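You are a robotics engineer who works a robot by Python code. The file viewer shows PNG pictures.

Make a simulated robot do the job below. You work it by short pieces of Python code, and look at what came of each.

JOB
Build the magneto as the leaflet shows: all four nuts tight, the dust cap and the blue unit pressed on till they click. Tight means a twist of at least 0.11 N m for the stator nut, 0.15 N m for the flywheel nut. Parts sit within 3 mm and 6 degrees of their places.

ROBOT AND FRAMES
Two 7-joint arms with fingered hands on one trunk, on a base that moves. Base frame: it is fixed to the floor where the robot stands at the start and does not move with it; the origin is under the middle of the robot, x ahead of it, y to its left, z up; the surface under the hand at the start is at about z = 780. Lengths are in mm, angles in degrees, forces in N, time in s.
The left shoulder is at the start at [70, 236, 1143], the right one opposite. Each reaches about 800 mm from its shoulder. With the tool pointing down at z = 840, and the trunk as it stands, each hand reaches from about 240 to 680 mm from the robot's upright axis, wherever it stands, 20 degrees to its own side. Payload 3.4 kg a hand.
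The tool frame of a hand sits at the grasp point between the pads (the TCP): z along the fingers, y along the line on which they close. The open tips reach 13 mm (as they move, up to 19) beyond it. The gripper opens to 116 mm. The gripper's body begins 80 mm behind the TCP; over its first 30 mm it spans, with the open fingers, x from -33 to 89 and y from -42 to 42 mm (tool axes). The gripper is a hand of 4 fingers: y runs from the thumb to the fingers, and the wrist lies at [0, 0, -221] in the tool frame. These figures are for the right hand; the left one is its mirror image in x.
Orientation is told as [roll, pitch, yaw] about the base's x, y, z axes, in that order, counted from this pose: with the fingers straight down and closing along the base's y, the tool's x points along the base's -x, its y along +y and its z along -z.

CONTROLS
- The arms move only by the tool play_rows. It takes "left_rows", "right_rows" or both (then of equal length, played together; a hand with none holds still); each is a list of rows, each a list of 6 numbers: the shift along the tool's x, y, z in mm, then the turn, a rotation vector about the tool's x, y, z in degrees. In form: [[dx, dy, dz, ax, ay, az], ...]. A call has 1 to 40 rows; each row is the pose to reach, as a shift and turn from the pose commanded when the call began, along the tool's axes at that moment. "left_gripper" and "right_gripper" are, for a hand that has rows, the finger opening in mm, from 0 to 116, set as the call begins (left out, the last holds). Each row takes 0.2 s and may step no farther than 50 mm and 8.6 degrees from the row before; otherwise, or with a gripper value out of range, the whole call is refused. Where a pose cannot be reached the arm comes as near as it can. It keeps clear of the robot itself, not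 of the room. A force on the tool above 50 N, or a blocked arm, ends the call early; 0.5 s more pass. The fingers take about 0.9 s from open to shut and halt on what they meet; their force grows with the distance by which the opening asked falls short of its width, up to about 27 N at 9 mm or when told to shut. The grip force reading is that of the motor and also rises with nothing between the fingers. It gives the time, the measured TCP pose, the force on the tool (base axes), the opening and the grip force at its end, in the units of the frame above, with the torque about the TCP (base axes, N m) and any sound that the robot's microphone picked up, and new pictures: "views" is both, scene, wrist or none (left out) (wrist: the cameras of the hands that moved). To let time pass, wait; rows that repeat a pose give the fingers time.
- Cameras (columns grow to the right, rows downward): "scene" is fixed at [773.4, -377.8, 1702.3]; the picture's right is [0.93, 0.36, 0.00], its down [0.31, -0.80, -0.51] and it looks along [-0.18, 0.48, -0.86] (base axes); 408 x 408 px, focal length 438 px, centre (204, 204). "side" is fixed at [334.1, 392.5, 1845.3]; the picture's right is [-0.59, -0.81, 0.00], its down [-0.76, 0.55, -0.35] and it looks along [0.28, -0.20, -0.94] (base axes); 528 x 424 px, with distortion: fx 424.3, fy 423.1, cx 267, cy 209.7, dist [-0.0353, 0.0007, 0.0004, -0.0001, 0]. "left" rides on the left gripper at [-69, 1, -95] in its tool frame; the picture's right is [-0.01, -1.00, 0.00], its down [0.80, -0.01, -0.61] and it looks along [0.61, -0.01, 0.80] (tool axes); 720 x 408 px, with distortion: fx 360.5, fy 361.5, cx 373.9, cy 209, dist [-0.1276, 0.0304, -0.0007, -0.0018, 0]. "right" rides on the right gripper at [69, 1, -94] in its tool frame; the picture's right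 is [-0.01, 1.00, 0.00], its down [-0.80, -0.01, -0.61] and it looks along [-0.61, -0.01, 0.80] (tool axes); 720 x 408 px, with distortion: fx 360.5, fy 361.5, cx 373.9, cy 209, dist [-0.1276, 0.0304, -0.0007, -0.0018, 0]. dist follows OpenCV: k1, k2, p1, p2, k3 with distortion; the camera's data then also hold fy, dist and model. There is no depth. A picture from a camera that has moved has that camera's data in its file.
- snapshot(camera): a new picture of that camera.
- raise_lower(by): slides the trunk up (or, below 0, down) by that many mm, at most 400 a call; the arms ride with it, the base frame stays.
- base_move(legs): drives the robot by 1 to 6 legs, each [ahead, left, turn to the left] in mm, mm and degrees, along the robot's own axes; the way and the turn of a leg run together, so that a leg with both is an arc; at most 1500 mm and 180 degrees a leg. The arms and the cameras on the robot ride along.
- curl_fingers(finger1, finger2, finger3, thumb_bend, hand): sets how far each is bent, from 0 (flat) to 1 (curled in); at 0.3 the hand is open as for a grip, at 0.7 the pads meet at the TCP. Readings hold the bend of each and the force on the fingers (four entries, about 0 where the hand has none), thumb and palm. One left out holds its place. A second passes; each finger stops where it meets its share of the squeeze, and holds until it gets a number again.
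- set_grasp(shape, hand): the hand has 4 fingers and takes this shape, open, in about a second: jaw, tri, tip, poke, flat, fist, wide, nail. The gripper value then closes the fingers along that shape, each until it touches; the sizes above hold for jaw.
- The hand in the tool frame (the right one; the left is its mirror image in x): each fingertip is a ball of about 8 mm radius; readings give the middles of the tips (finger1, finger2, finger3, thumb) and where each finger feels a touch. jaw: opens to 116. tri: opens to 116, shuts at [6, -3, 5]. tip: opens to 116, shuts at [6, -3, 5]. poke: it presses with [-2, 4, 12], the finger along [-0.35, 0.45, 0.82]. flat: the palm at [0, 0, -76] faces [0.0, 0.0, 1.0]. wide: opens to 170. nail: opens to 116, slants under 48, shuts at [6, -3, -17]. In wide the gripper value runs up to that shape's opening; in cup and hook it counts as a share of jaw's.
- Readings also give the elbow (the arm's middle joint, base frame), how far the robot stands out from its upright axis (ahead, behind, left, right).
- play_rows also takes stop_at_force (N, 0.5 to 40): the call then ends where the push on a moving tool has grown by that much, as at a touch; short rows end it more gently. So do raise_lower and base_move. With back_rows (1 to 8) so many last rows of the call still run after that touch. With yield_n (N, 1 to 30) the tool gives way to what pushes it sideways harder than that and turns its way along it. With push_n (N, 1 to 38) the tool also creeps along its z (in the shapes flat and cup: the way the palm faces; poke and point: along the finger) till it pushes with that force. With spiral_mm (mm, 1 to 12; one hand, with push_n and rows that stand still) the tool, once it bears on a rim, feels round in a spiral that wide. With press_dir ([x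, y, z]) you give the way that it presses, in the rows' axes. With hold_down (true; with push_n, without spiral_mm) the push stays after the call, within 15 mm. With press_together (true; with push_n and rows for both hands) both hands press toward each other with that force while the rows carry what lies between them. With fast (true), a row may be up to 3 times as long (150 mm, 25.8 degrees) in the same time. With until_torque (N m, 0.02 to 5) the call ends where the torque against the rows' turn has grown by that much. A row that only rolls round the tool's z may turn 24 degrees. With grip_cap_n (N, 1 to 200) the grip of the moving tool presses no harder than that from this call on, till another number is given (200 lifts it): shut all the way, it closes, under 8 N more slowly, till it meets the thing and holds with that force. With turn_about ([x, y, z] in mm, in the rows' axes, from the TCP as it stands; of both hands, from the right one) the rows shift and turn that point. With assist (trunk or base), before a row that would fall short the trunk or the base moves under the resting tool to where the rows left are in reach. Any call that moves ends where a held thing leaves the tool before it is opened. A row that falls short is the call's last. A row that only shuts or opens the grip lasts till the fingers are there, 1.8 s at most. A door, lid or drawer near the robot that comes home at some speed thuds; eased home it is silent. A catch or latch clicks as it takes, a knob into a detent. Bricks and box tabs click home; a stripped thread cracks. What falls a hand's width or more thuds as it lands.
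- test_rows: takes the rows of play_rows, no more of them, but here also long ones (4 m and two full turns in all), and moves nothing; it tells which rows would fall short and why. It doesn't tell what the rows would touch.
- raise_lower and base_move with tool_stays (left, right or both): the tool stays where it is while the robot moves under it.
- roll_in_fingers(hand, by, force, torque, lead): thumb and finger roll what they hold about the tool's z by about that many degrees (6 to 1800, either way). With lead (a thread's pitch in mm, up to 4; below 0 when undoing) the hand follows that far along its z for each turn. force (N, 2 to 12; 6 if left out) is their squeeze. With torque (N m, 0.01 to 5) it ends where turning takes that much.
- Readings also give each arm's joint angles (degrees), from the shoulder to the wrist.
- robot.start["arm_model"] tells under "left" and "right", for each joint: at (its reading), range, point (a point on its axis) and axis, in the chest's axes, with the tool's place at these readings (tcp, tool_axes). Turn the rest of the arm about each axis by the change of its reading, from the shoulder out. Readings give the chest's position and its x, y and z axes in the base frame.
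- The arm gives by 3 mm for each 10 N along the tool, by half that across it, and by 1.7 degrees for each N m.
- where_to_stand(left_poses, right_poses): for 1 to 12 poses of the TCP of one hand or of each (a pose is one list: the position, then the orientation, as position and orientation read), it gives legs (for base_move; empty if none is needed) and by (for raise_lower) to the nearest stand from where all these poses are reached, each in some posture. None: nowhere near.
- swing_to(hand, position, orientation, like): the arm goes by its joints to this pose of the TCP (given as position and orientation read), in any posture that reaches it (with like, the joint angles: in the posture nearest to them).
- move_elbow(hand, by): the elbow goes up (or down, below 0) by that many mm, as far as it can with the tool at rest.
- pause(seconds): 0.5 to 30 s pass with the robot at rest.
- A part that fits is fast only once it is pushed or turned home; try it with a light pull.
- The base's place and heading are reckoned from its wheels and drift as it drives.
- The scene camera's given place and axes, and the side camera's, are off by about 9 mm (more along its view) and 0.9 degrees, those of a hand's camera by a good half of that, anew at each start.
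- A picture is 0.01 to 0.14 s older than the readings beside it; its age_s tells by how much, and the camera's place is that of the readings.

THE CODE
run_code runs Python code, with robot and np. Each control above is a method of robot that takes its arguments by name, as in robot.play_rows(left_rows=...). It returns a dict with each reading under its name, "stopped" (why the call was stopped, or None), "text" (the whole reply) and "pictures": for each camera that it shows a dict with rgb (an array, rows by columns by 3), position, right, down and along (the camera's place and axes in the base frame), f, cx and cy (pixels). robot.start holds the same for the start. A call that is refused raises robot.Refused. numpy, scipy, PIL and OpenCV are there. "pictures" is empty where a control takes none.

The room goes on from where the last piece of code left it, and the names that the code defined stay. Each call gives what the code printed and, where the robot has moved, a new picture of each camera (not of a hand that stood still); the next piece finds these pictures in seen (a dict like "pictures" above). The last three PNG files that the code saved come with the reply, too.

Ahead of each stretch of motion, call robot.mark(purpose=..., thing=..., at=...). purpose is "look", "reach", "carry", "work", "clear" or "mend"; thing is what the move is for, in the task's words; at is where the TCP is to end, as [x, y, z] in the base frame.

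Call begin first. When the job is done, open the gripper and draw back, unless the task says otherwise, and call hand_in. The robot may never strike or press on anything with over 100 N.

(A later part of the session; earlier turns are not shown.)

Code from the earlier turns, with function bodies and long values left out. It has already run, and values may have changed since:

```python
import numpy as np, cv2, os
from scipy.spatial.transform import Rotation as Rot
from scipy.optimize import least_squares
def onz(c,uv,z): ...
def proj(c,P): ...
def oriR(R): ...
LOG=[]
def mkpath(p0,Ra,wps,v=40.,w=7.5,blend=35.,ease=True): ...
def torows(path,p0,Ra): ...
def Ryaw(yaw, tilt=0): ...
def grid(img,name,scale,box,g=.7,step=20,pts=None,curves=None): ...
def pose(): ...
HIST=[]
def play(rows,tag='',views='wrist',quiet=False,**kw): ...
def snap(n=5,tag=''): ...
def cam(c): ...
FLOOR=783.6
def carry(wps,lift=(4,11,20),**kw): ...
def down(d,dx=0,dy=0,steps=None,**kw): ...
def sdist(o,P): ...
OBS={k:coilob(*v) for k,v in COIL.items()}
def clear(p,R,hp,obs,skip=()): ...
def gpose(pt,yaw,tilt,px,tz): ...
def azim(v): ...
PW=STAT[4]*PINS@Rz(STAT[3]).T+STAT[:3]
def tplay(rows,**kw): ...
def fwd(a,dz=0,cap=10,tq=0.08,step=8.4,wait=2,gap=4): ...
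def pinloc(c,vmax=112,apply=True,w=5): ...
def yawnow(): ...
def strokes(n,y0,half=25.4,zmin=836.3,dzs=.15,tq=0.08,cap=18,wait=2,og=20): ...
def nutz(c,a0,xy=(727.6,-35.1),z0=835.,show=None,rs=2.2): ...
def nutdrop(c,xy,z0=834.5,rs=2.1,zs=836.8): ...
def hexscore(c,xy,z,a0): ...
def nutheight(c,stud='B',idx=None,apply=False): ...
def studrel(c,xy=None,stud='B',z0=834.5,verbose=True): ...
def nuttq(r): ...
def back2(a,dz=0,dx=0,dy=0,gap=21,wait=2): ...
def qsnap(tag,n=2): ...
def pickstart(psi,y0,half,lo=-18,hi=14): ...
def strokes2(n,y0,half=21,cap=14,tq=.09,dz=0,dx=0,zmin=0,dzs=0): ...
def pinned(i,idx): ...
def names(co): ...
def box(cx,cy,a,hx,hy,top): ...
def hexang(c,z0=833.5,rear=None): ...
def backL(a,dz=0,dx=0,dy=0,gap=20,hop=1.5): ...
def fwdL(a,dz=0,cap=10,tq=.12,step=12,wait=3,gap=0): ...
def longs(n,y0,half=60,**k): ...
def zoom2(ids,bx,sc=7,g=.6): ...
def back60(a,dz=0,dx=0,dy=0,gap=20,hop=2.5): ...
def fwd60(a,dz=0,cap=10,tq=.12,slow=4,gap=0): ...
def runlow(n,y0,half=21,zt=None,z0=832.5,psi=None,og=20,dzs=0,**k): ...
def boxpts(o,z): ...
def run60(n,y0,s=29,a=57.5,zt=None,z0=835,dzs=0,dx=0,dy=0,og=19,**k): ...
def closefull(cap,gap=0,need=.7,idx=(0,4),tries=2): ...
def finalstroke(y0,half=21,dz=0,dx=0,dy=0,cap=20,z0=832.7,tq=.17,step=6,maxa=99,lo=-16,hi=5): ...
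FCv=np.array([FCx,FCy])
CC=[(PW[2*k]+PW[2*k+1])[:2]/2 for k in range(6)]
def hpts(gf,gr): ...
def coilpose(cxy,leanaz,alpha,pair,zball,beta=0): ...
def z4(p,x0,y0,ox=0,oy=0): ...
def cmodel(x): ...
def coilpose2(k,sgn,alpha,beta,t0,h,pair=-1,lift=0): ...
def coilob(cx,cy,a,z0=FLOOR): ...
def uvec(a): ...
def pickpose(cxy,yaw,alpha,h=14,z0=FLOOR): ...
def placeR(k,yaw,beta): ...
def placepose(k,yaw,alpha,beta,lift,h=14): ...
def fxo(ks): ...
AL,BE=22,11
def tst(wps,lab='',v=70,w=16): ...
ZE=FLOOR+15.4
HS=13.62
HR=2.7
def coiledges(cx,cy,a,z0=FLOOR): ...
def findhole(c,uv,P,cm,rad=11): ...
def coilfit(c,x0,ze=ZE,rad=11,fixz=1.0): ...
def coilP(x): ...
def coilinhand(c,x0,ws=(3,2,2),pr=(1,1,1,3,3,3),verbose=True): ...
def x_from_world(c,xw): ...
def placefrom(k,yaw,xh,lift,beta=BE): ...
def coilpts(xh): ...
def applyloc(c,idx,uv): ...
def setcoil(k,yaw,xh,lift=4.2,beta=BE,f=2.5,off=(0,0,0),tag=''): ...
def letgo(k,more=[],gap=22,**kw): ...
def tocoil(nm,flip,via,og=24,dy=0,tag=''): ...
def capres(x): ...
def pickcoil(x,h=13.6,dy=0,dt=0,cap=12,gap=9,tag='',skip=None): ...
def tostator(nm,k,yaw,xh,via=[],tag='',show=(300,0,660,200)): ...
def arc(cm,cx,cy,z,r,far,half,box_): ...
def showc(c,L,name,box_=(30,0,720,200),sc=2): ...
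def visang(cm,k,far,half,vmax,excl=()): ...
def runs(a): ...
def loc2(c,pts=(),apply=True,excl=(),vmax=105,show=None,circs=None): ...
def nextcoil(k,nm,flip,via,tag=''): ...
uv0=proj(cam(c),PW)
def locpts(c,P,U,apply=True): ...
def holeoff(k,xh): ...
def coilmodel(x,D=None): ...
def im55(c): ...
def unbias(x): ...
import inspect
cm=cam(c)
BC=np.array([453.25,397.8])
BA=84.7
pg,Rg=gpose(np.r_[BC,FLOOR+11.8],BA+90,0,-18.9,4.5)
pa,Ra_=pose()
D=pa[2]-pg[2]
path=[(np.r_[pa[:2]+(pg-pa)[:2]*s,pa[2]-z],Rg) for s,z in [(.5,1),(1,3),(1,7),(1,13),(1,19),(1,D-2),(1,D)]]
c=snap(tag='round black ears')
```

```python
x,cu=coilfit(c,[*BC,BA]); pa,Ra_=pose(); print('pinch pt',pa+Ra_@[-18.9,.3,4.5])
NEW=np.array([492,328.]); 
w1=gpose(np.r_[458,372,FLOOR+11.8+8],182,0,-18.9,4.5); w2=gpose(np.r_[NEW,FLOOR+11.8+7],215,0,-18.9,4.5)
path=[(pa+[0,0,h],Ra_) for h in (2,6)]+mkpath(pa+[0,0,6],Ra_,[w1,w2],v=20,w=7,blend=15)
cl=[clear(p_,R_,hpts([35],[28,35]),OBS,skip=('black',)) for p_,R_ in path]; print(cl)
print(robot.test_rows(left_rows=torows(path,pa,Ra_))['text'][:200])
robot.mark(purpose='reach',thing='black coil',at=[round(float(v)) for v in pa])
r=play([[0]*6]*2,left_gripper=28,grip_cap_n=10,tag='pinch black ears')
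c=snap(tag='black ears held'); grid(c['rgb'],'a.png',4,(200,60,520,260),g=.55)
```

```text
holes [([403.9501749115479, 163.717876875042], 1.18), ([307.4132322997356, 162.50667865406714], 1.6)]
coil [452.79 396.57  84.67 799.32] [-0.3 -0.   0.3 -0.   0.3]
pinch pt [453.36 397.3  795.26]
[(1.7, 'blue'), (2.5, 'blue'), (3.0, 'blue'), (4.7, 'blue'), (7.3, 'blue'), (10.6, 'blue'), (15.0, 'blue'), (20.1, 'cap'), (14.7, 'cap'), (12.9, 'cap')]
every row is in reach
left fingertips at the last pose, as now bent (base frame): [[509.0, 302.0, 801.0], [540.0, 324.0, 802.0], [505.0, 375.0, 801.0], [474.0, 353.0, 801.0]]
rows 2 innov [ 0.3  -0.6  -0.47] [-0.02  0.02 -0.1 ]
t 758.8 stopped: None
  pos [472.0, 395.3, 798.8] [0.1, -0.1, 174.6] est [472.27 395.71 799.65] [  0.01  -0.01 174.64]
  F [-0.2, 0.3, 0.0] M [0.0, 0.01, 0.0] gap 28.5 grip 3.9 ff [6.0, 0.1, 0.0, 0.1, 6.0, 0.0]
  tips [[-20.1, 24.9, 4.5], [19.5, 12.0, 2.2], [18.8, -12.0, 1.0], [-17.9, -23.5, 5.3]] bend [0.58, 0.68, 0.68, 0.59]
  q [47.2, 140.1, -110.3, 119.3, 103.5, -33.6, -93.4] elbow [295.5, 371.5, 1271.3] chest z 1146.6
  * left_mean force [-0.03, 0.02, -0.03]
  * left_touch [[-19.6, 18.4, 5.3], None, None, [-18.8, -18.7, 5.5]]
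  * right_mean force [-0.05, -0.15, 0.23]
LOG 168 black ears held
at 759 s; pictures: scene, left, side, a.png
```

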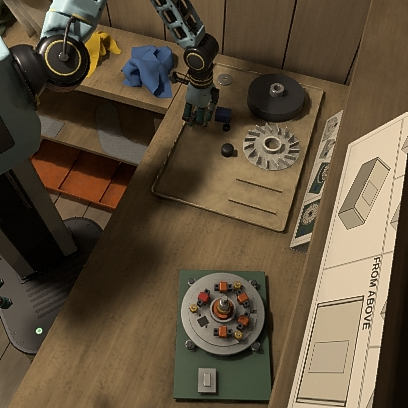

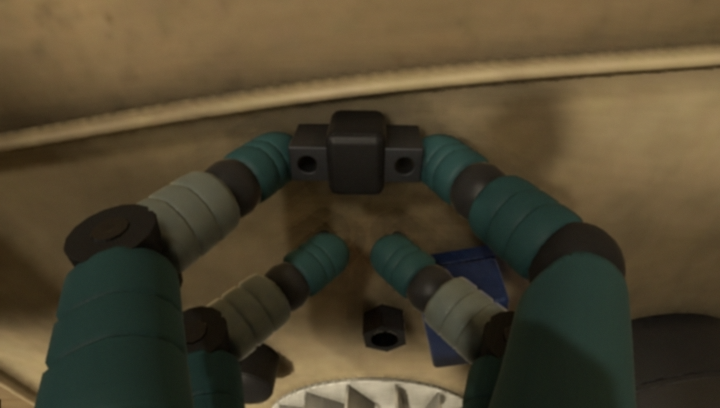

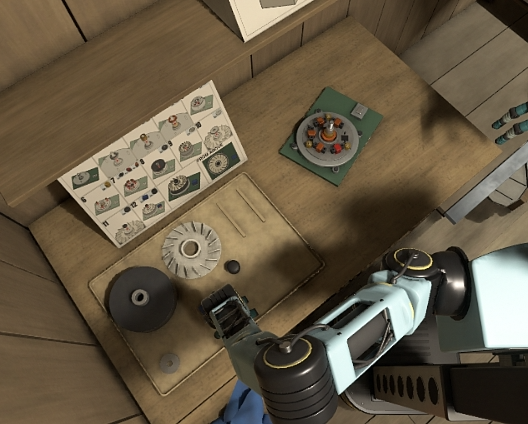

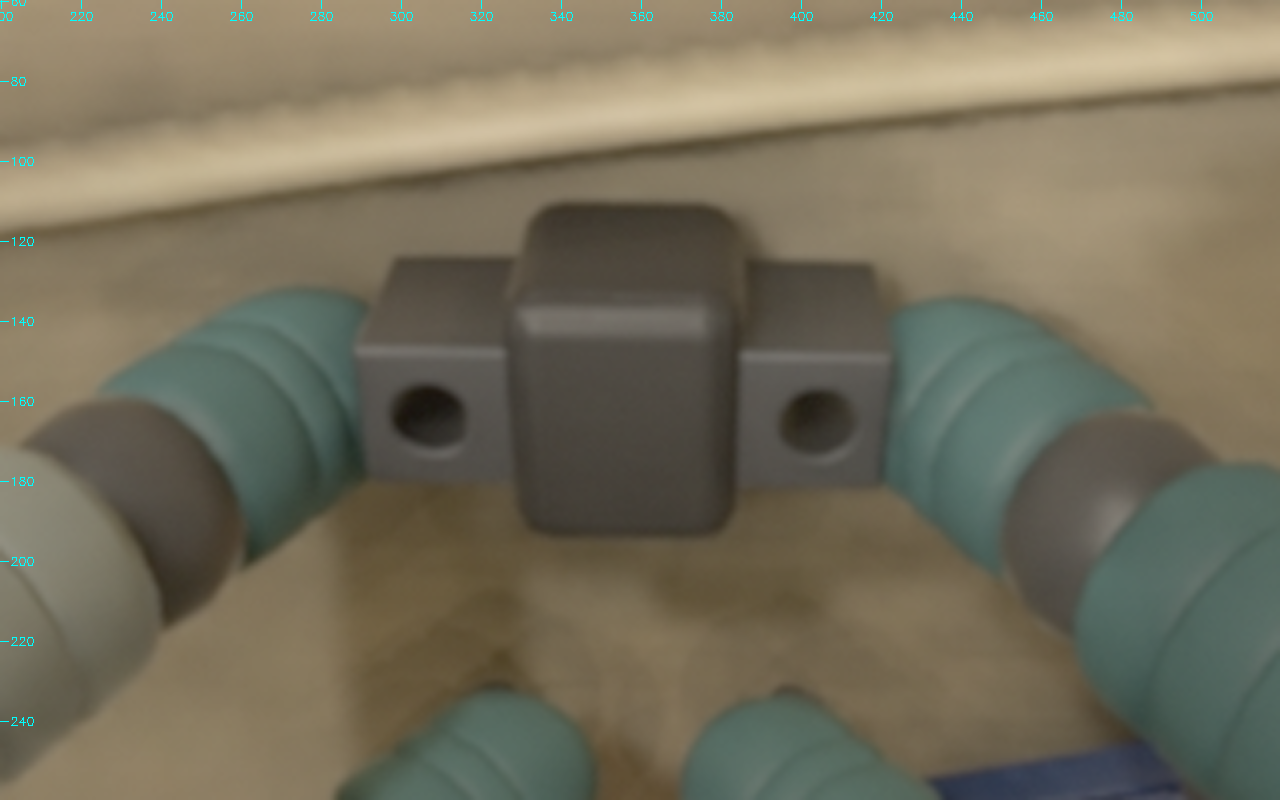

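```python
pa,Ra_=pose()
w3=(w2[0]-[0,0,3],w2[1])
path=[(pa+[0,0,h],Ra_) for h in (2,6)]+mkpath(pa+[0,0,6],Ra_,[w1,w2],v=18,w=6.5,blend=15)+[w3]
robot.mark(purpose='carry',thing='black coil, off the tray rim',at=[round(float(v)) for v in w2[0]-[0,0,7]])
r=play(torows(path,pa,Ra_),tag='black off rim',quiet=False)
if not r['stopped']:
    r=down(4.8,steps=[2,1.5,1.3],stop_at_force=2)
c=snap(tag='black set down'); grid(c['rgb'],'a.png',4,(200,60,520,260),g=.55)
```

```text
rows 12 innov [-1.05  0.43 -0.84] [-0.09  0.02  0.04]
t 761.8 stopped: None
  pos [505.7, 338.8, 803.0] [0.1, -0.1, -145.0] est [507.27 338.93 803.73] [   0.01   -0.01 -144.99]
  F [-0.5, -0.3, -1.1] M [-0.02, -0.04, 0.01] gap 29.8 grip 6.0 ff [6.0, 0.0, 0.0, 0.0, 6.2, 0.1]
  tips [[-20.1, 24.9, 4.5], [18.9, 16.4, 1.6], [18.2, -14.9, 2.0], [-18.2, -24.0, 2.9]] bend [0.58, 0.65, 0.66, 0.59]
  q [34.3, 134.4, -96.8, 124.8, 101.9, -29.9, -37.6] elbow [346.1, 359.7, 1284.2] chest z 1146.1
  * left_touch [[-18.3, 18.6, 4.5], None, None, [-17.2, -18.4, 4.5]]
rows 3 innov [-0.11  0.15  0.3 ] [-0.1   0.04 -0.11]
t 763.0 stopped: None
  pos [506.2, 338.7, 798.5] [0.1, -0.2, -145.1] est [507.25 338.96 798.99] [   0.02   -0.03 -145.01]
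  F [-0.1, -0.1, 1.5] M [0.0, 0.02, -0.01] gap 30.2 grip 6.7 ff [4.5, 0.0, 0.0, 0.1, 4.4, 0.1]
  tips [[-20.1, 24.9, 4.5], [19.3, 18.7, 2.6], [19.1, -17.0, 2.3], [-18.1, -24.0, 5.8]] bend [0.58, 0.63, 0.64, 0.59]
  q [34.1, 133.5, -97.2, 124.3, 101.3, -29.2, -37.0] elbow [349.8, 356.0, 1282.3] chest z 1146.2
  * left_touch [[-18.3, 18.7, 5.4], None, None, [-18.1, -18.5, 4.0]]
LOG 169 black set down
at 763 s; pictures: scene, left, side, a.png
```

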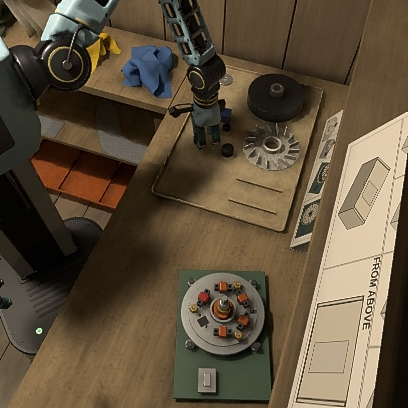

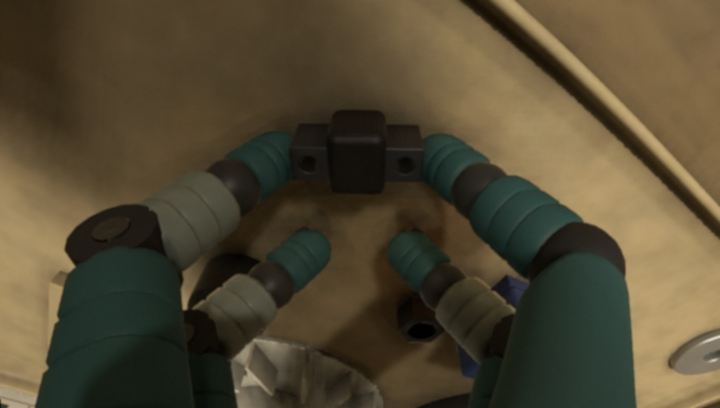

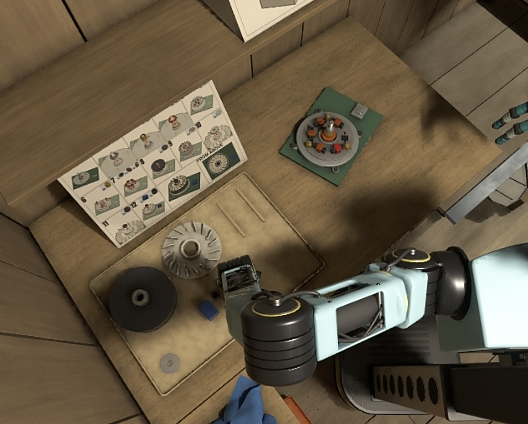

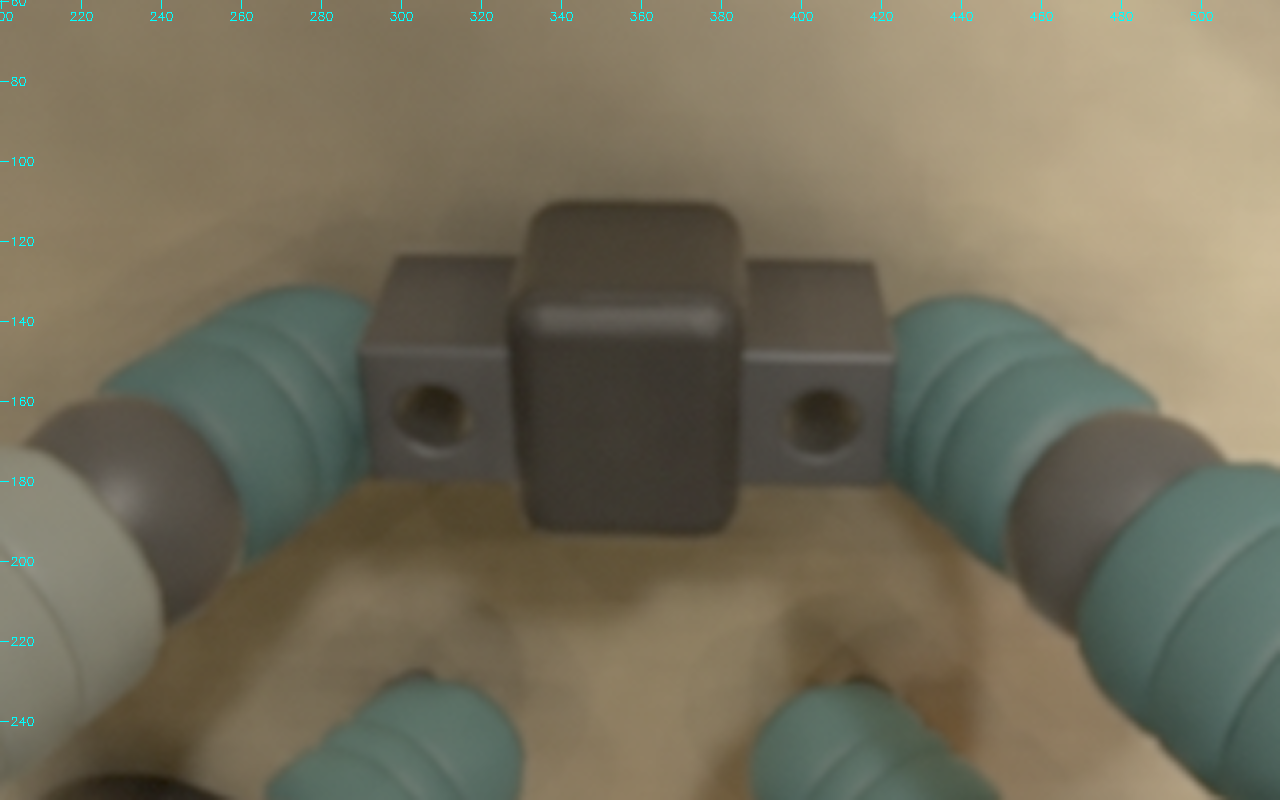

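```python
x,cu=coilfit(c,[*NEW,125]); OBS['black']=coilob(*x[:3])
gp=pickpose(x[:2],x[2],AL); hv=(gp[0]+[0,0,22],gp[1]); pa,Ra_=pose()
mid=gpose(np.r_[x[:2],FLOOR+11.8+27],200,3,-18.9,4.5)
path=[(pa,Ra_),(pa+[0,0,2],Ra_),(pa+[0,0,9],Ra_),(pa+[0,0,19],Ra_)]
for s in np.linspace(0,1,13)[1:]:
    e=s*s*(3-2*s)*.45+s*.55
    path.append(gpose(np.r_[x[:2],FLOOR+30.8+(36-30.8)*e+7*np.sin(np.pi*min(1,s)**.6)],215+(x[2]-215)*e,AL*e,-18.9,4.4))
print([clear(p_,R_,hpts([44],[44]),OBS) for p_,R_ in path]); rows=torows(path,pa,Ra_)
print(robot.test_rows(left_rows=rows)['text'][:200]); print(path[-1][0],hv[0])
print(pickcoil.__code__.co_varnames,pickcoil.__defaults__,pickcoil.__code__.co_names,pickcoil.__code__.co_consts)
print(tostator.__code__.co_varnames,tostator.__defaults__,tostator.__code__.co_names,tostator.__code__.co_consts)
print([round(float(np.degrees(Rot.from_matrix(path[i][1].T@path[i+1][1]).magnitude())),1) for i in range(len(path)-1)])
```

```text
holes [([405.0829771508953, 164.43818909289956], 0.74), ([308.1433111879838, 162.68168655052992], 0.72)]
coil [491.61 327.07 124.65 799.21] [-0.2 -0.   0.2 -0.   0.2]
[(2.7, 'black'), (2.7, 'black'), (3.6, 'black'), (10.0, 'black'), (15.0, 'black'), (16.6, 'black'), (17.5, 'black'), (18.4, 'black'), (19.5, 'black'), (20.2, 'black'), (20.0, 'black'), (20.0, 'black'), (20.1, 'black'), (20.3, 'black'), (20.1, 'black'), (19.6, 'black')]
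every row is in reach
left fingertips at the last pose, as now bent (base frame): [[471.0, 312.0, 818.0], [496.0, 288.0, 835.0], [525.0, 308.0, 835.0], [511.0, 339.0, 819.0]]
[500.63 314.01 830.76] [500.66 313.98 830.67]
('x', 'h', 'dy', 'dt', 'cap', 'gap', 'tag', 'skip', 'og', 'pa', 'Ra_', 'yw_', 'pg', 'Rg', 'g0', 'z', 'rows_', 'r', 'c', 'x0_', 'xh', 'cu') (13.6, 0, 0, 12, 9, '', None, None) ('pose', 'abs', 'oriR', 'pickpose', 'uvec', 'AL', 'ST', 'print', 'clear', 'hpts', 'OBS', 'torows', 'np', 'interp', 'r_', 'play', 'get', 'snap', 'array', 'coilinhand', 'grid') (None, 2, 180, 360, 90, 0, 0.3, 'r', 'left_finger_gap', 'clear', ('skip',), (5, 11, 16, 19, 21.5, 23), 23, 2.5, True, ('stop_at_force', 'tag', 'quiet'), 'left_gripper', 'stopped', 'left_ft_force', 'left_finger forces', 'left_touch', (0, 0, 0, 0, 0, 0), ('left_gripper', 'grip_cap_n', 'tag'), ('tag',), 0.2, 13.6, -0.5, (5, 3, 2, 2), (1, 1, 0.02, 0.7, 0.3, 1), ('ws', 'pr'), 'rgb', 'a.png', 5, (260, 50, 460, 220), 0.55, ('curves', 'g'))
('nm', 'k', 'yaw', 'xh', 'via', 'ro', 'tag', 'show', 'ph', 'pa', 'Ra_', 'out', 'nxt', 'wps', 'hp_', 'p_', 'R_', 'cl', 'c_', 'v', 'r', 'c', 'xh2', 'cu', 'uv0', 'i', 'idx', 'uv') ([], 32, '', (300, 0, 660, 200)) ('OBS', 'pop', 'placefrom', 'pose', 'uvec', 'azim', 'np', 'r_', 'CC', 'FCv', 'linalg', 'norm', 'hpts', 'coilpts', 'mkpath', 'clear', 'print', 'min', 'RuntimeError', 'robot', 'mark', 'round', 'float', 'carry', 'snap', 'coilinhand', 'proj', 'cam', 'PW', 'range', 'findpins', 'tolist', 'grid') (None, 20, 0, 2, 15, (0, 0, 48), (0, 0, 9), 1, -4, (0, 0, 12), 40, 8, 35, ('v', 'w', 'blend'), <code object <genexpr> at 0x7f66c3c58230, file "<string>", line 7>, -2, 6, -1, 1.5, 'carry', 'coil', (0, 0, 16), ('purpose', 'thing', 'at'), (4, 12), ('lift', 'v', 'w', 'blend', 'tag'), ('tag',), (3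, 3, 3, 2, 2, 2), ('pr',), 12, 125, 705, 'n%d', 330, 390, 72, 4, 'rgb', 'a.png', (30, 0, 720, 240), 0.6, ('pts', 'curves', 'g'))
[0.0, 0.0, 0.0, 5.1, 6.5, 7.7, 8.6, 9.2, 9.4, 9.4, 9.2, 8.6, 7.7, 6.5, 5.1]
at 763 s; pictures: scene, side
```

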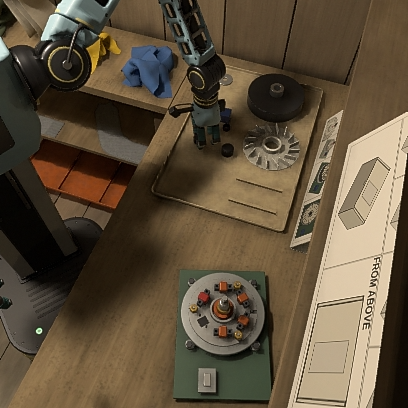

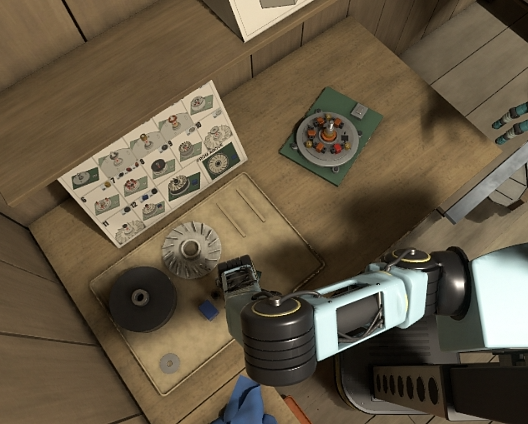

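```python
path=[(pa,Ra_),(pa+[0,0,2],Ra_),(pa+[0,0,9],Ra_),(pa+[0,0,18],Ra_)]
for s in np.linspace(0,1,14)[1:]:
    e=s*s*(3-2*s)*.33+s*.67
    path.append(gpose(np.r_[x[:2],FLOOR+30+6*min(1,s*3)],215+(x[2]-215)*e,AL*e,-18.9,4.4))
print([clear(p_,R_,hpts([44],[44]),OBS)[0] for p_,R_ in path]); rows=torows(path,pa,Ra_)
st=[round(float(np.degrees(Rot.from_matrix(path[i][1].T@path[i+1][1]).magnitude())),1) for i in range(len(path)-1)]; print(st); assert max(st)<8.5
robot.mark(purpose='reach',thing='black coil',at=[round(float(v)) for v in gp[0]])
r=play(rows,left_gripper=44,tag='to black winding')
c=snap(tag='over black winding'); x,cu=coilfit(c,list(x[:3])); grid(c['rgb'],'a.png',4,(200,10,520,210),curves=cu,g=.55)
```

```text
[2.7, 2.7, 3.6, 9.2, 11.5, 12.4, 13.4, 14.9, 16.1, 17.2, 17.6, 17.7, 18.0, 18.6, 19.2, 19.5, 19.6]
[0.0, 0.0, 0.0, 5.3, 6.2, 7.0, 7.6, 8.0, 8.2, 8.3, 8.2, 8.0, 7.6, 7.0, 6.2, 5.3]
rows 17 innov [ 1.01 -0.52 -1.96] [-0.06 -0.11  0.  ]
t 767.6 stopped: None
  pos [502.0, 313.8, 829.5] [0.0, 22.1, 124.6] est [500.84 313.9  830.37] [ -0.01  22.02 124.64]
  F [-0.4, 0.2, 0.6] M [0.0, -0.01, 0.01] gap 43.2 grip 0.1 ff [0.0, 0.1, 0.0, 0.0, 0.1, 0.0]
  tips [[-19.5, 30.0, 5.8], [18.7, 30.0, 4.8], [19.2, -29.2, 5.1], [-17.8, -29.4, 5.8]] bend [0.55, 0.55, 0.55, 0.55]
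  q [51.0, 146.7, -110.8, 125.3, 135.6, -28.2, -172.7] elbow [259.1, 371.0, 1273.6] chest z 1146.2
LOG 170 over black winding
holes [([352.13375171533716, 80.7599041856918], 1.14), ([355.93705077364956, 144.28832510100773], 0.72)]
coil [490.86 323.87 125.06 800.03] [-0.   1.2  0.  -1.7  1. ]
at 768 s; pictures: scene, left, side, a.png
```

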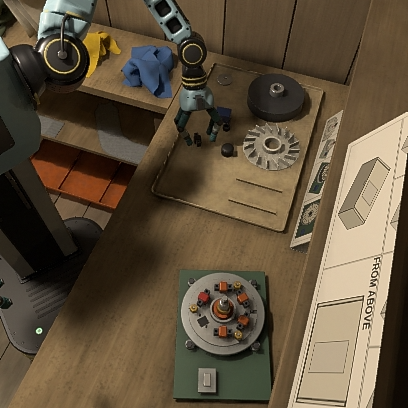

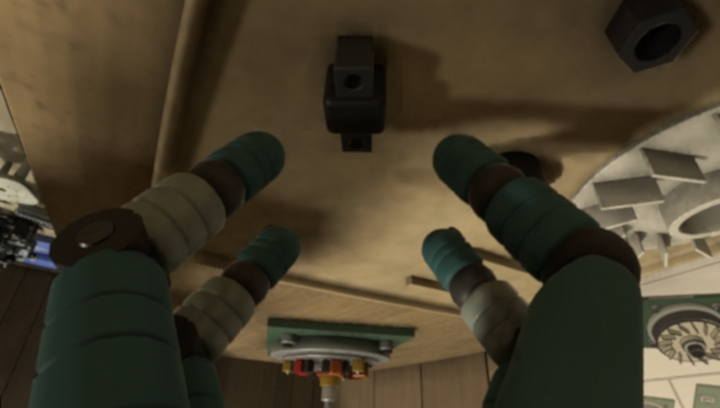

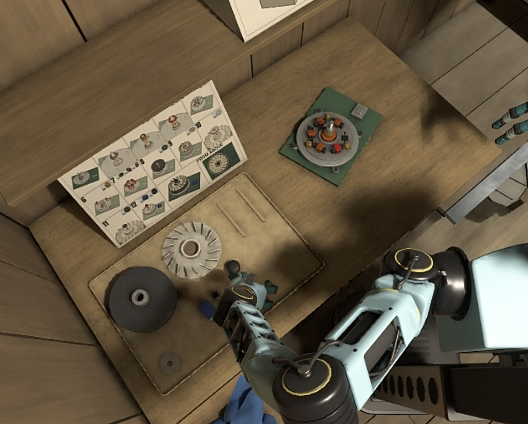

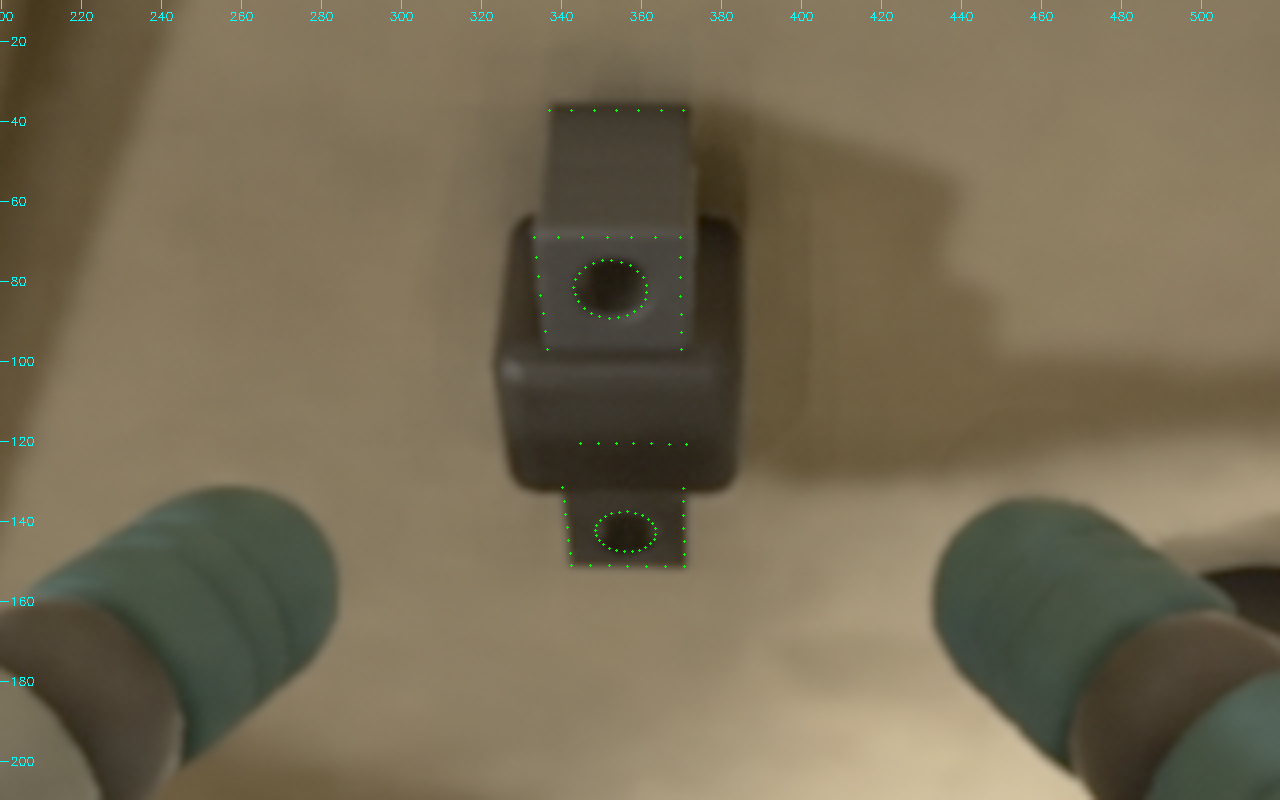

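```python
cm=cam(c); H=lambda x,s:np.r_[x[:2]+s*HS*uvec(x[2])[:2],x[3]]
uv=[np.array([353.6,81.3]),np.array([356.1,143.2])]
x=least_squares(lambda x:np.r_[np.concatenate([proj(cm,H(x,s))[0]-u_ for s,u_ in zip((1,-1),uv)]),(x[3]-ZE)],x).x; print(x)
OBS['black']=coilob(*x[:3])
tst([pickpose(x[:2],x[2],AL,13.6)],'pick')
xh=pickcoil(x,tag='black',skip='black',og=26)
```

```text
[491.26 323.67 124.29 799.56]
pick 1 every row is in reach
clear (14.2, 'rim')
None [0.0, -0.3, 0.5] [0.0, 0.0, 0.0, 0.1, 0.0, 0.0] None
rows 1 innov [ 0.53 -0.31 -0.25] [-0.01 -0.03  0.04]
t 770.2 stopped: None
  pos [500.6, 310.1, 808.6] [0.0, 22.0, 124.4] est [500.71 310.56 808.19] [ -0.01  22.02 124.3 ]
  F [0.5, -0.2, -0.1] M [0.0, 0.0, 0.0] gap 15.7 grip 12.2 ff [11.6, 0.1, 0.0, 0.0, 11.5, 0.0]
  tips [[-18.7, 15.2, 3.9], [18.3, 5.4, 1.2], [18.1, -6.0, 0.7], [-19.1, -14.5, 4.2]] bend [0.65, 0.72, 0.72, 0.64]
  q [53.8, 143.9, -114.2, 124.0, 131.7, -26.3, -170.8] elbow [268.2, 377.7, 1257.1] chest z 1145.6
  * left_mean force [0.17, 0.2, -0.16]
  * left_touch [[-19.2, 9.4, 4.0], None, None, [-17.6, -10.2, 3.8]]
  * right_mean force [0.1, -0.1, 0.0]
LOG 171 black
fit [ 0.93  0.44  0.3  -0.63  2.31  0.62] | rms [(6, 0.12), (7, 0.47), (5, 0.14), (8, 0.86), (5, 1.61), (7, 0.4), (5, 0.08), (4, 1.31), (8, 0.31), (17, 0.33), (14, 0.75)]
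at 770 s; pictures: scene, left, side, a.png
```

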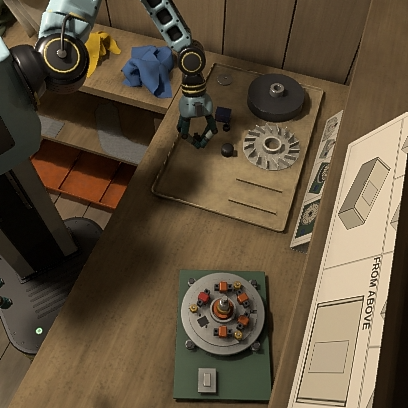

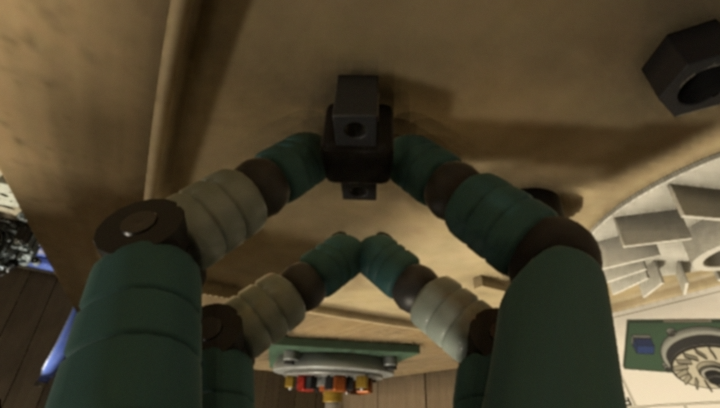

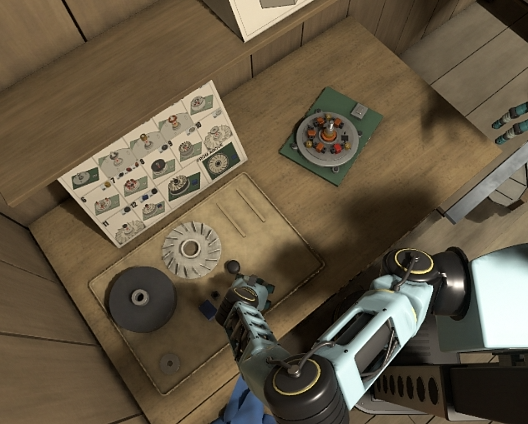

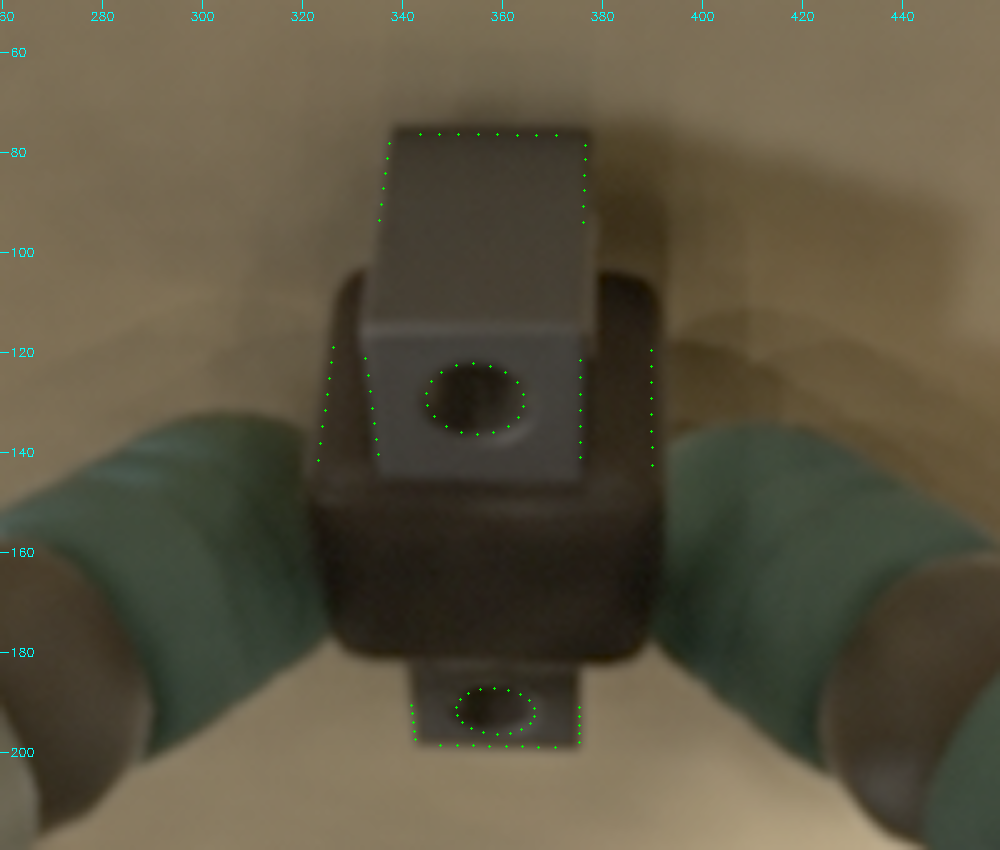

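```python
for i in range(140,len(LOG)): print(i,LOG[i]['tag'],LOG[i]['gap'],LOG[i]['pe'].round(1),oriR(LOG[i]['Re']))
```

```text
140 n3x 7.0 [ 779.5 -139.8  834.3] [  0.06   0.29 157.9 ]
141 n3y 7.1 [ 777.3 -143.8  834.3] [ -0.01   0.3  143.9 ]
142 n3z 7.1 [ 776.  -145.4  834.3] [ -0.05   0.3  137.4 ]
143 c4a 26.4 [607.7 167.6 831.3] [ -0.1   21.84 157.39]
144 c4b 15.5 [608.9 165.3 808.7] [  0.13  21.97 157.98]
145 c4c 14.5 [ 749.1 -134.6  862.7] [ -11.41   21.37 -162.67]
146 c4d 14.5 [ 749.7 -134.5  846.5] [ -11.57   20.83 -162.96]
147 c4e 21.4 [ 752.4 -141.1  869.5] [ -11.6    20.84 -162.96]
148 c3a 23.4 [532.8 329.6 830.6] [  0.02  21.97 -88.28]
149 c3b 15.5 [529.6 330.2 809.2] [ -0.01  22.   -87.62]
150 c3c 14.8 [710.1 -41.4 863.3] [  13.19   21.73 -155.46]
151 c3d 14.7 [713.1 -40.8 846.6] [  12.81   21.22 -155.45]
152 c2a 20.8 [485.9 232.5 829. ] [ 0.02 22.03 92.9 ]
153 c2b 14.5 [483.3 230.1 808.1] [ 0.04 22.05 92.43]
154 c2c 14.0 [763.4 -61.7 861.5] [ 12.33  20.85 145.13]
155 c2d 14.0 [763.2 -64.9 848.3] [ 12.55  20.17 144.86]
156 c2e 14.0 [762.9 -64.7 845.4] [ 12.56  20.17 144.84]
157 c2f 13.9 [764.2 -66.1 844.9] [ 12.56  20.2  144.82]
158 c1a 22.4 [485.8 170.3 830.7] [ 0.01 22.07 91.81]
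159 c1b 15.0 [486.7 169.1 808.4] [ 0.06 22.03 91.88]
160 c1c 14.6 [ 766.2 -119.3  860.1] [12.37 20.2  84.92]
161 c1d 14.6 [ 763.9 -120.   845.6] [12.27 20.62 84.43]
162 reda 22.8 [536.  235.2 830.5] [-0.17 22.02 92.47]
163 redb 16.3 [534.7 233.5 808.7] [-0.07 21.97 92.31]
164 redc 15.5 [ 665.9 -101.1  862.3] [-11.3   21.1   75.95]
165 redd 15.5 [ 665.6 -102.8  846. ] [-11.58  21.55  75.86]
166 blka 21.7 [467.9 396.3 824.8] [  0.03   0.01 176.86]
167 round black ears 45.3 [472.2 395.8 799.8] [  0.01  -0.01 174.66]
168 black ears held 28.5 [472.3 395.7 799.6] [  0.01  -0.01 174.64]
169 black set down 30.2 [507.2 339.  799. ] [   0.02   -0.03 -145.01]
170 over black winding 43.2 [500.8 313.9 830.4] [ -0.01  22.02 124.64]
171 black 15.7 [500.7 310.6 808.2] [ -0.01  22.02 124.3 ]
at 770 s; pictures: none, as the robot has not moved
```

```python
zoom2([159,163,171],(305,60,415,220),sc=4,g=.5)
for K_,yw_ in [(0,140.4)]:
    pg,Rg=placefrom(K_,yw_,unbias(np.array([1.6,.3,1.1,-.3,2,0])),20); print(pg,oriR(Rg))
```

```text
[ 698.96 -143.1   861.61] [-11.48  21.1  136.22]
at 770 s; pictures: a.png
```

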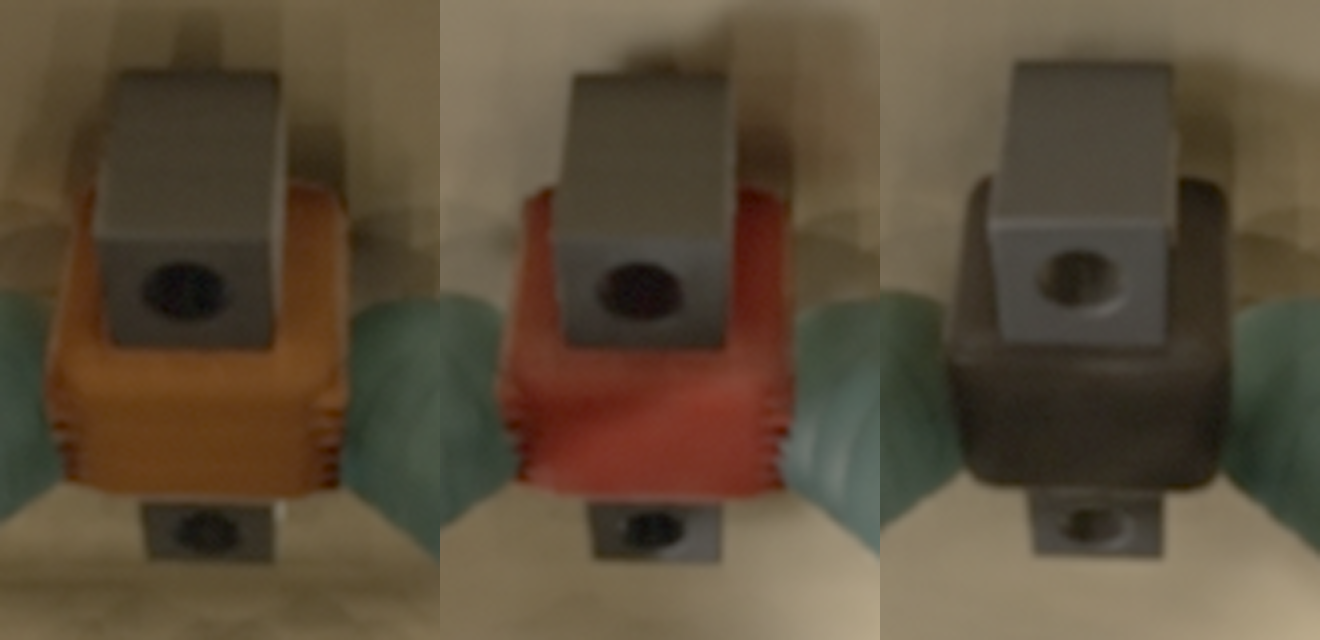

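```python
K,YW=0,140.4
xg=np.array([2.2,.4,1.1,-.5,2,.5])
ph,Rh=placefrom(K,YW,unbias(xg),20)
c,xh,idx,uv=tostator('black',K,YW,unbias(xg),via=[(np.array([640,-110,884.]),Rh)],ro=30,tag='black over pins')
```

```text
[37.5, 55.7, 63.7, 73.9, 60.8, 48.9, 51.2, 62.2, 87.4, 68.0, 54.1, 42.5, 29.6, 20.7, 17.5, 7.9, 1.0]
[(37.5, 'rim'), (55.7, 'cap'), (63.7, 'cap'), (73.9, 'rim'), (60.8, 'rim'), (48.9, 'rim'), (51.2, 'rim'), (62.2, 'rim'), (87.4, 'rim'), (68.0, 'green'), (54.1, 'plate'), (42.5, 'n5'), (29.6, 'n5'), (20.7, 'nutA'), (17.5, 'nutA'), (7.9, 'plate'), (1.0, 'plate')]
Traceback (most recent call last):
  File "code201", line 4, in <module>
    c,xh,idx,uv=tostator('black',K,YW,unbias(xg),via=[(np.array([640,-110,884.]),Rh)],ro=30,tag='black over pins')
                ~~~~~~~~^^^^^^^^^^^^^^^^^^^^^^^^^^^^^^^^^^^^^^^^^^^^^^^^^^^^^^^^^^^^^^^^^^^^^^^^^^^^^^^^^^^^^^^^^^
RuntimeError
at 770 s; pictures: none, as the robot has not moved
```

```python
def cdetail(p,R,hp,obs,skip=(),n=4):
    P=p+hp[:,:3]@R.T; o_=[]
    for k,l in obs.items():
        if k in skip: continue
        for o in l:
            d=sdist(o,P)-hp[:,3]; i=d.argmin(); o_.append((round(float(d[i]),1),k,round(float(o[3]),1),round(float(o[-1]),1),hp[i].round(1).tolist()))
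    return sorted(o_)[:n]
hp_=hpts([15],[0,15])
for K_,Y_ in [(0,140.4),(5,80.4),(1,200.4)]:
    for lift in (20,12,4.4):
        p_,R_=placefrom(K_,Y_,unbias(xg),lift); print(K_,lift,cdetail(p_,R_,hp_,OBS,skip=('n%d'%K_,'pins'),n=3))
print('black' in OBS)
```

```text
0 20 [(1.0, 'plate', 5.5, 895.5, [-19.0, -40.7, -37.2, 13.0]), (1.5, 'shaft', 5.0, 895.0, [-19.0, -40.7, -37.2, 13.0]), (5.1, 'plate', 10.2, 870.0, [-19.0, -27.6, -14.8, 9.2])]
0 12 [(1.0, 'plate', 5.5, 895.5, [-19.0, -40.7, -37.2, 13.0]), (1.5, 'shaft', 5.0, 895.0, [-19.0, -40.7, -37.2, 13.0]), (2.5, 'plate', 10.2, 870.0, [-19.0, -34.2, -26.0, 10.3])]
0 4.4 [(0.1, 'plate', 10.2, 870.0, [-19.0, -37.4, -31.6, 10.9]), (0.7, 'shaft', 10.0, 869.0, [-19.0, -34.2, -26.0, 10.3]), (1.0, 'plate', 5.5, 895.5, [-19.0, -40.7, -37.2, 13.0])]
5 20 [(1.0, 'plate', 5.5, 895.5, [-19.0, -40.7, -37.2, 13.0]), (1.5, 'shaft', 5.0, 895.0, [-19.0, -40.7, -37.2, 13.0]), (5.1, 'plate', 10.2, 870.0, [-19.0, -27.6, -14.8, 9.2])]
5 12 [(1.0, 'plate', 5.5, 895.5, [-19.0, -40.7, -37.2, 13.0]), (1.5, 'shaft', 5.0, 895.0, [-19.0, -40.7, -37.2, 13.0]), (2.5, 'plate', 10.2, 870.0, [-19.0, -34.2, -26.0, 10.3])]
5 4.4 [(0.1, 'plate', 10.2, 870.0, [-19.0, -37.4, -31.6, 10.9]), (0.7, 'shaft', 10.0, 869.0, [-19.0, -34.2, -26.0, 10.3]), (1.0, 'plate', 5.5, 895.5, [-19.0, -40.7, -37.2, 13.0])]
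1 20 [(1.0, 'plate', 5.5, 895.5, [-19.0, -40.7, -37.2, 13.0]), (1.5, 'shaft', 5.0, 895.0, [-19.0, -40.7, -37.2, 13.0]), (5.1, 'plate', 10.2, 870.0, [-19.0, -27.6, -14.8, 9.2])]
1 12 [(1.0, 'plate', 5.5, 895.5, [-19.0, -40.7, -37.2, 13.0]), (1.5, 'shaft', 5.0, 895.0, [-19.0, -40.7, -37.2, 13.0]), (2.5, 'plate', 10.2, 870.0, [-19.0, -34.2, -26.0, 10.3])]
1 4.4 [(0.1, 'plate', 10.2, 870.0, [-19.0, -37.4, -31.6, 10.9]), (0.7, 'shaft', 10.0, 869.0, [-19.0, -34.2, -26.0, 10.3]), (1.0, 'plate', 5.5, 895.5, [-19.0, -40.7, -37.2, 13.0])]
False
at 770 s; pictures: none, as the robot has not moved
```

```python
pa,Ra_=pose(); out=uvec(azim(np.r_[CC[K]-FCv,0])); ph1=ph+out*1.0
via=(np.array([636,-105,884.]),Rh); d=via[0]-pa; d[2]=0; d/=np.linalg.norm(d)
wps=[(pa+d*15+[0,0,48],Ra_),via,(ph1+out*30+[0,0,9],Rh),(ph1,Rh)]
path=mkpath(pa+[0,0,12],Ra_,wps,v=40,w=8,blend=35); print([clear(p_,R_,hpts([15],[0,15]),OBS)[0] for p_,R_ in path])
robot.mark(purpose='carry',thing='black coil',at=[round(float(v)) for v in ph-[0,0,16]])
r=carry(wps,lift=(4,12),v=40,w=8,blend=35,tag='black over pins')
c=snap(tag='black over pins')
xh,cu=coilinhand(c,xg,pr=(3,3,3,2,2,2),ws=(4,3,2,2))
uv0=proj(cam(c),PW); print(uv0.round(1))
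grid(c['rgb'],'a.png',4,(260,0,620,220),pts=uv0,curves=cu,g=.55)
```

```text
[37.5, 55.8, 64.0, 75.3, 63.8, 50.9, 55.4, 69.5, 84.7, 70.4, 56.9, 43.6, 36.1, 23.7, 25.3, 8.7, 1.7]
TEST: left hand would fall short: row 4, 7, 8, 9, 10, 11, 12, 13, 14, 15, 16, 17, 18, 19 (row 4: joint 2, 7 at its end (1 is at the shoulder); short by 21.0 mm and 0.0 degrees; another posture of the arm reaches the last pose; with assist the robot looks for a place from which the rows are in reach)
left fingertips at the last pose, as now bent (base frame): [[678.0, -144.0, 848.0], [708.0, -161.0, 866.0], [715.0, -152.0, 868.0], [697.0, -122.0, 854.0]]
Traceback (most recent call last):
  File "code203", line 6, in <module>
    r=carry(wps,lift=(4,12),v=40,w=8,blend=35,tag='black over pins')
  File "code23", line 12, in carry
    if not kw.pop('force',False): raise RuntimeError('not reachable')
                                  ^^^^^^^^^^^^^^^^^^^^^^^^^^^^^^^^^^^
RuntimeError: not reachable
at 770 s; pictures: scene, side
```

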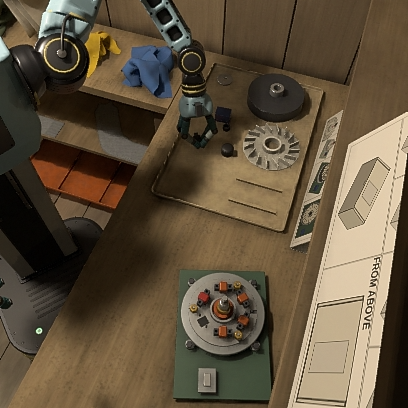

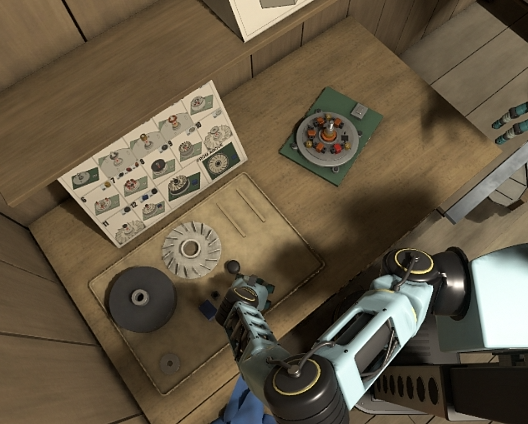

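```python
def trypath(wps,lift=(4,12),v=40,w=8,blend=35,lab=''):
    p0,Ra=pose(); pre=[(p0+[0,0,h],Ra) for h in lift]
    path=pre+mkpath(pre[-1][0] if pre else p0,Ra,wps,v=v,w=w,blend=blend)
    t=robot.test_rows(left_rows=torows(path,p0,Ra))['text'].split('\n')[0]; print(lab,len(path),t[:230]); return 'every row' in t
for y1,t1,y2 in [(135,20,145),(140,18,150),(145,15,155),(135,15,160)]:
    wps=[(pa+d*25+[0,0,40],Ryaw(y1,t1)),(np.array([570,100,872.]),Ryaw(y2,20)),via,(ph1+out*30+[0,0,9],Rh),(ph1,Rh)]
    trypath(wps,lab=str((y1,t1,y2)))
print([ (h[0],h[3]['left_joint angles']) for h in HIST[-40:] if h[0] in('c1b','c1c','redb','redc','c2b','c2c','c4c','c4b')])
```

```text
(135, 20, 145) 19 left hand would fall short: row 7, 8, 9, 10, 11, 12, 13, 14, 15, 16, 17, 18, 19 (row 7: joint 2, 4 at its end (1 is at the shoulder); short by 25.0 mm and 1.0 degrees; another posture of the arm reaches the last pose; with assist 
(140, 18, 150) 20 left hand would fall short: row 7, 8, 9, 10, 11, 12, 13, 14, 15, 16, 17, 18, 19, 20 (row 7: joint 2, 4 at its end (1 is at the shoulder); short by 10.0 mm and 1.0 degrees; another posture of the arm reaches the last pose; with ass
(145, 15, 155) 20 left hand would fall short: row 8, 9, 10, 11, 12, 13, 14, 15, 16, 17, 18, 19, 20 (row 8: joint 2, 4 at its end (1 is at the shoulder); short by 38.0 mm and 2.0 degrees; another posture of the arm reaches the last pose; with assist
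(135, 15, 160) 19 left hand would fall short: row 7, 8, 9, 10, 11, 12, 13, 14, 15, 16, 17, 18, 19 (row 7: joint 2, 4 at its end (1 is at the shoulder); short by 30.0 mm and 4.0 degrees; another posture of the arm reaches the last pose; with assist 
[('c4b', [28.0, 119.2, -75.5, 134.9, 47.0, -27.4, -24.5]), ('c4b', [28.0, 119.2, -75.6, 134.9, 46.8, -27.4, -24.4]), ('c4c', [62.3, 27.0, -56.5, 67.7, 36.5, -106.7, -7.7]), ('c2b', [63.5, 141.1, -111.6, 131.8, 109.8, -40.5, -172.4]), ('c2b', [63.5, 141.1, -111.7, 131.8, 109.8, -40.5, -172.4]), ('c2c', [58.0, 68.9, -63.9, 91.4, 83.0, -62.3, -71.6]), ('c1b', [49.7, 131.4, -102.2, 138.9, 103.5, -28.2, -155.1]), ('c1b', [49.6, 131.4, -102.2, 138.8, 103.4, -28.2, -155.0]), ('c1c', [70.8, 40.6, -65.1, 47.1, 94.8, -87.7, -148.2]), ('redb', [59.3, 131.7, -104.5, 123.5, 117.1, -40.3, -172.9]), ('redb', [59.3, 131.6, -104.5, 123.5, 117.1, -40.3, -172.9]), ('redc', [55.2, 70.7, -65.0, 110.2, 77.3, -62.2, -118.1])]
at 770 s; pictures: scene, side
```

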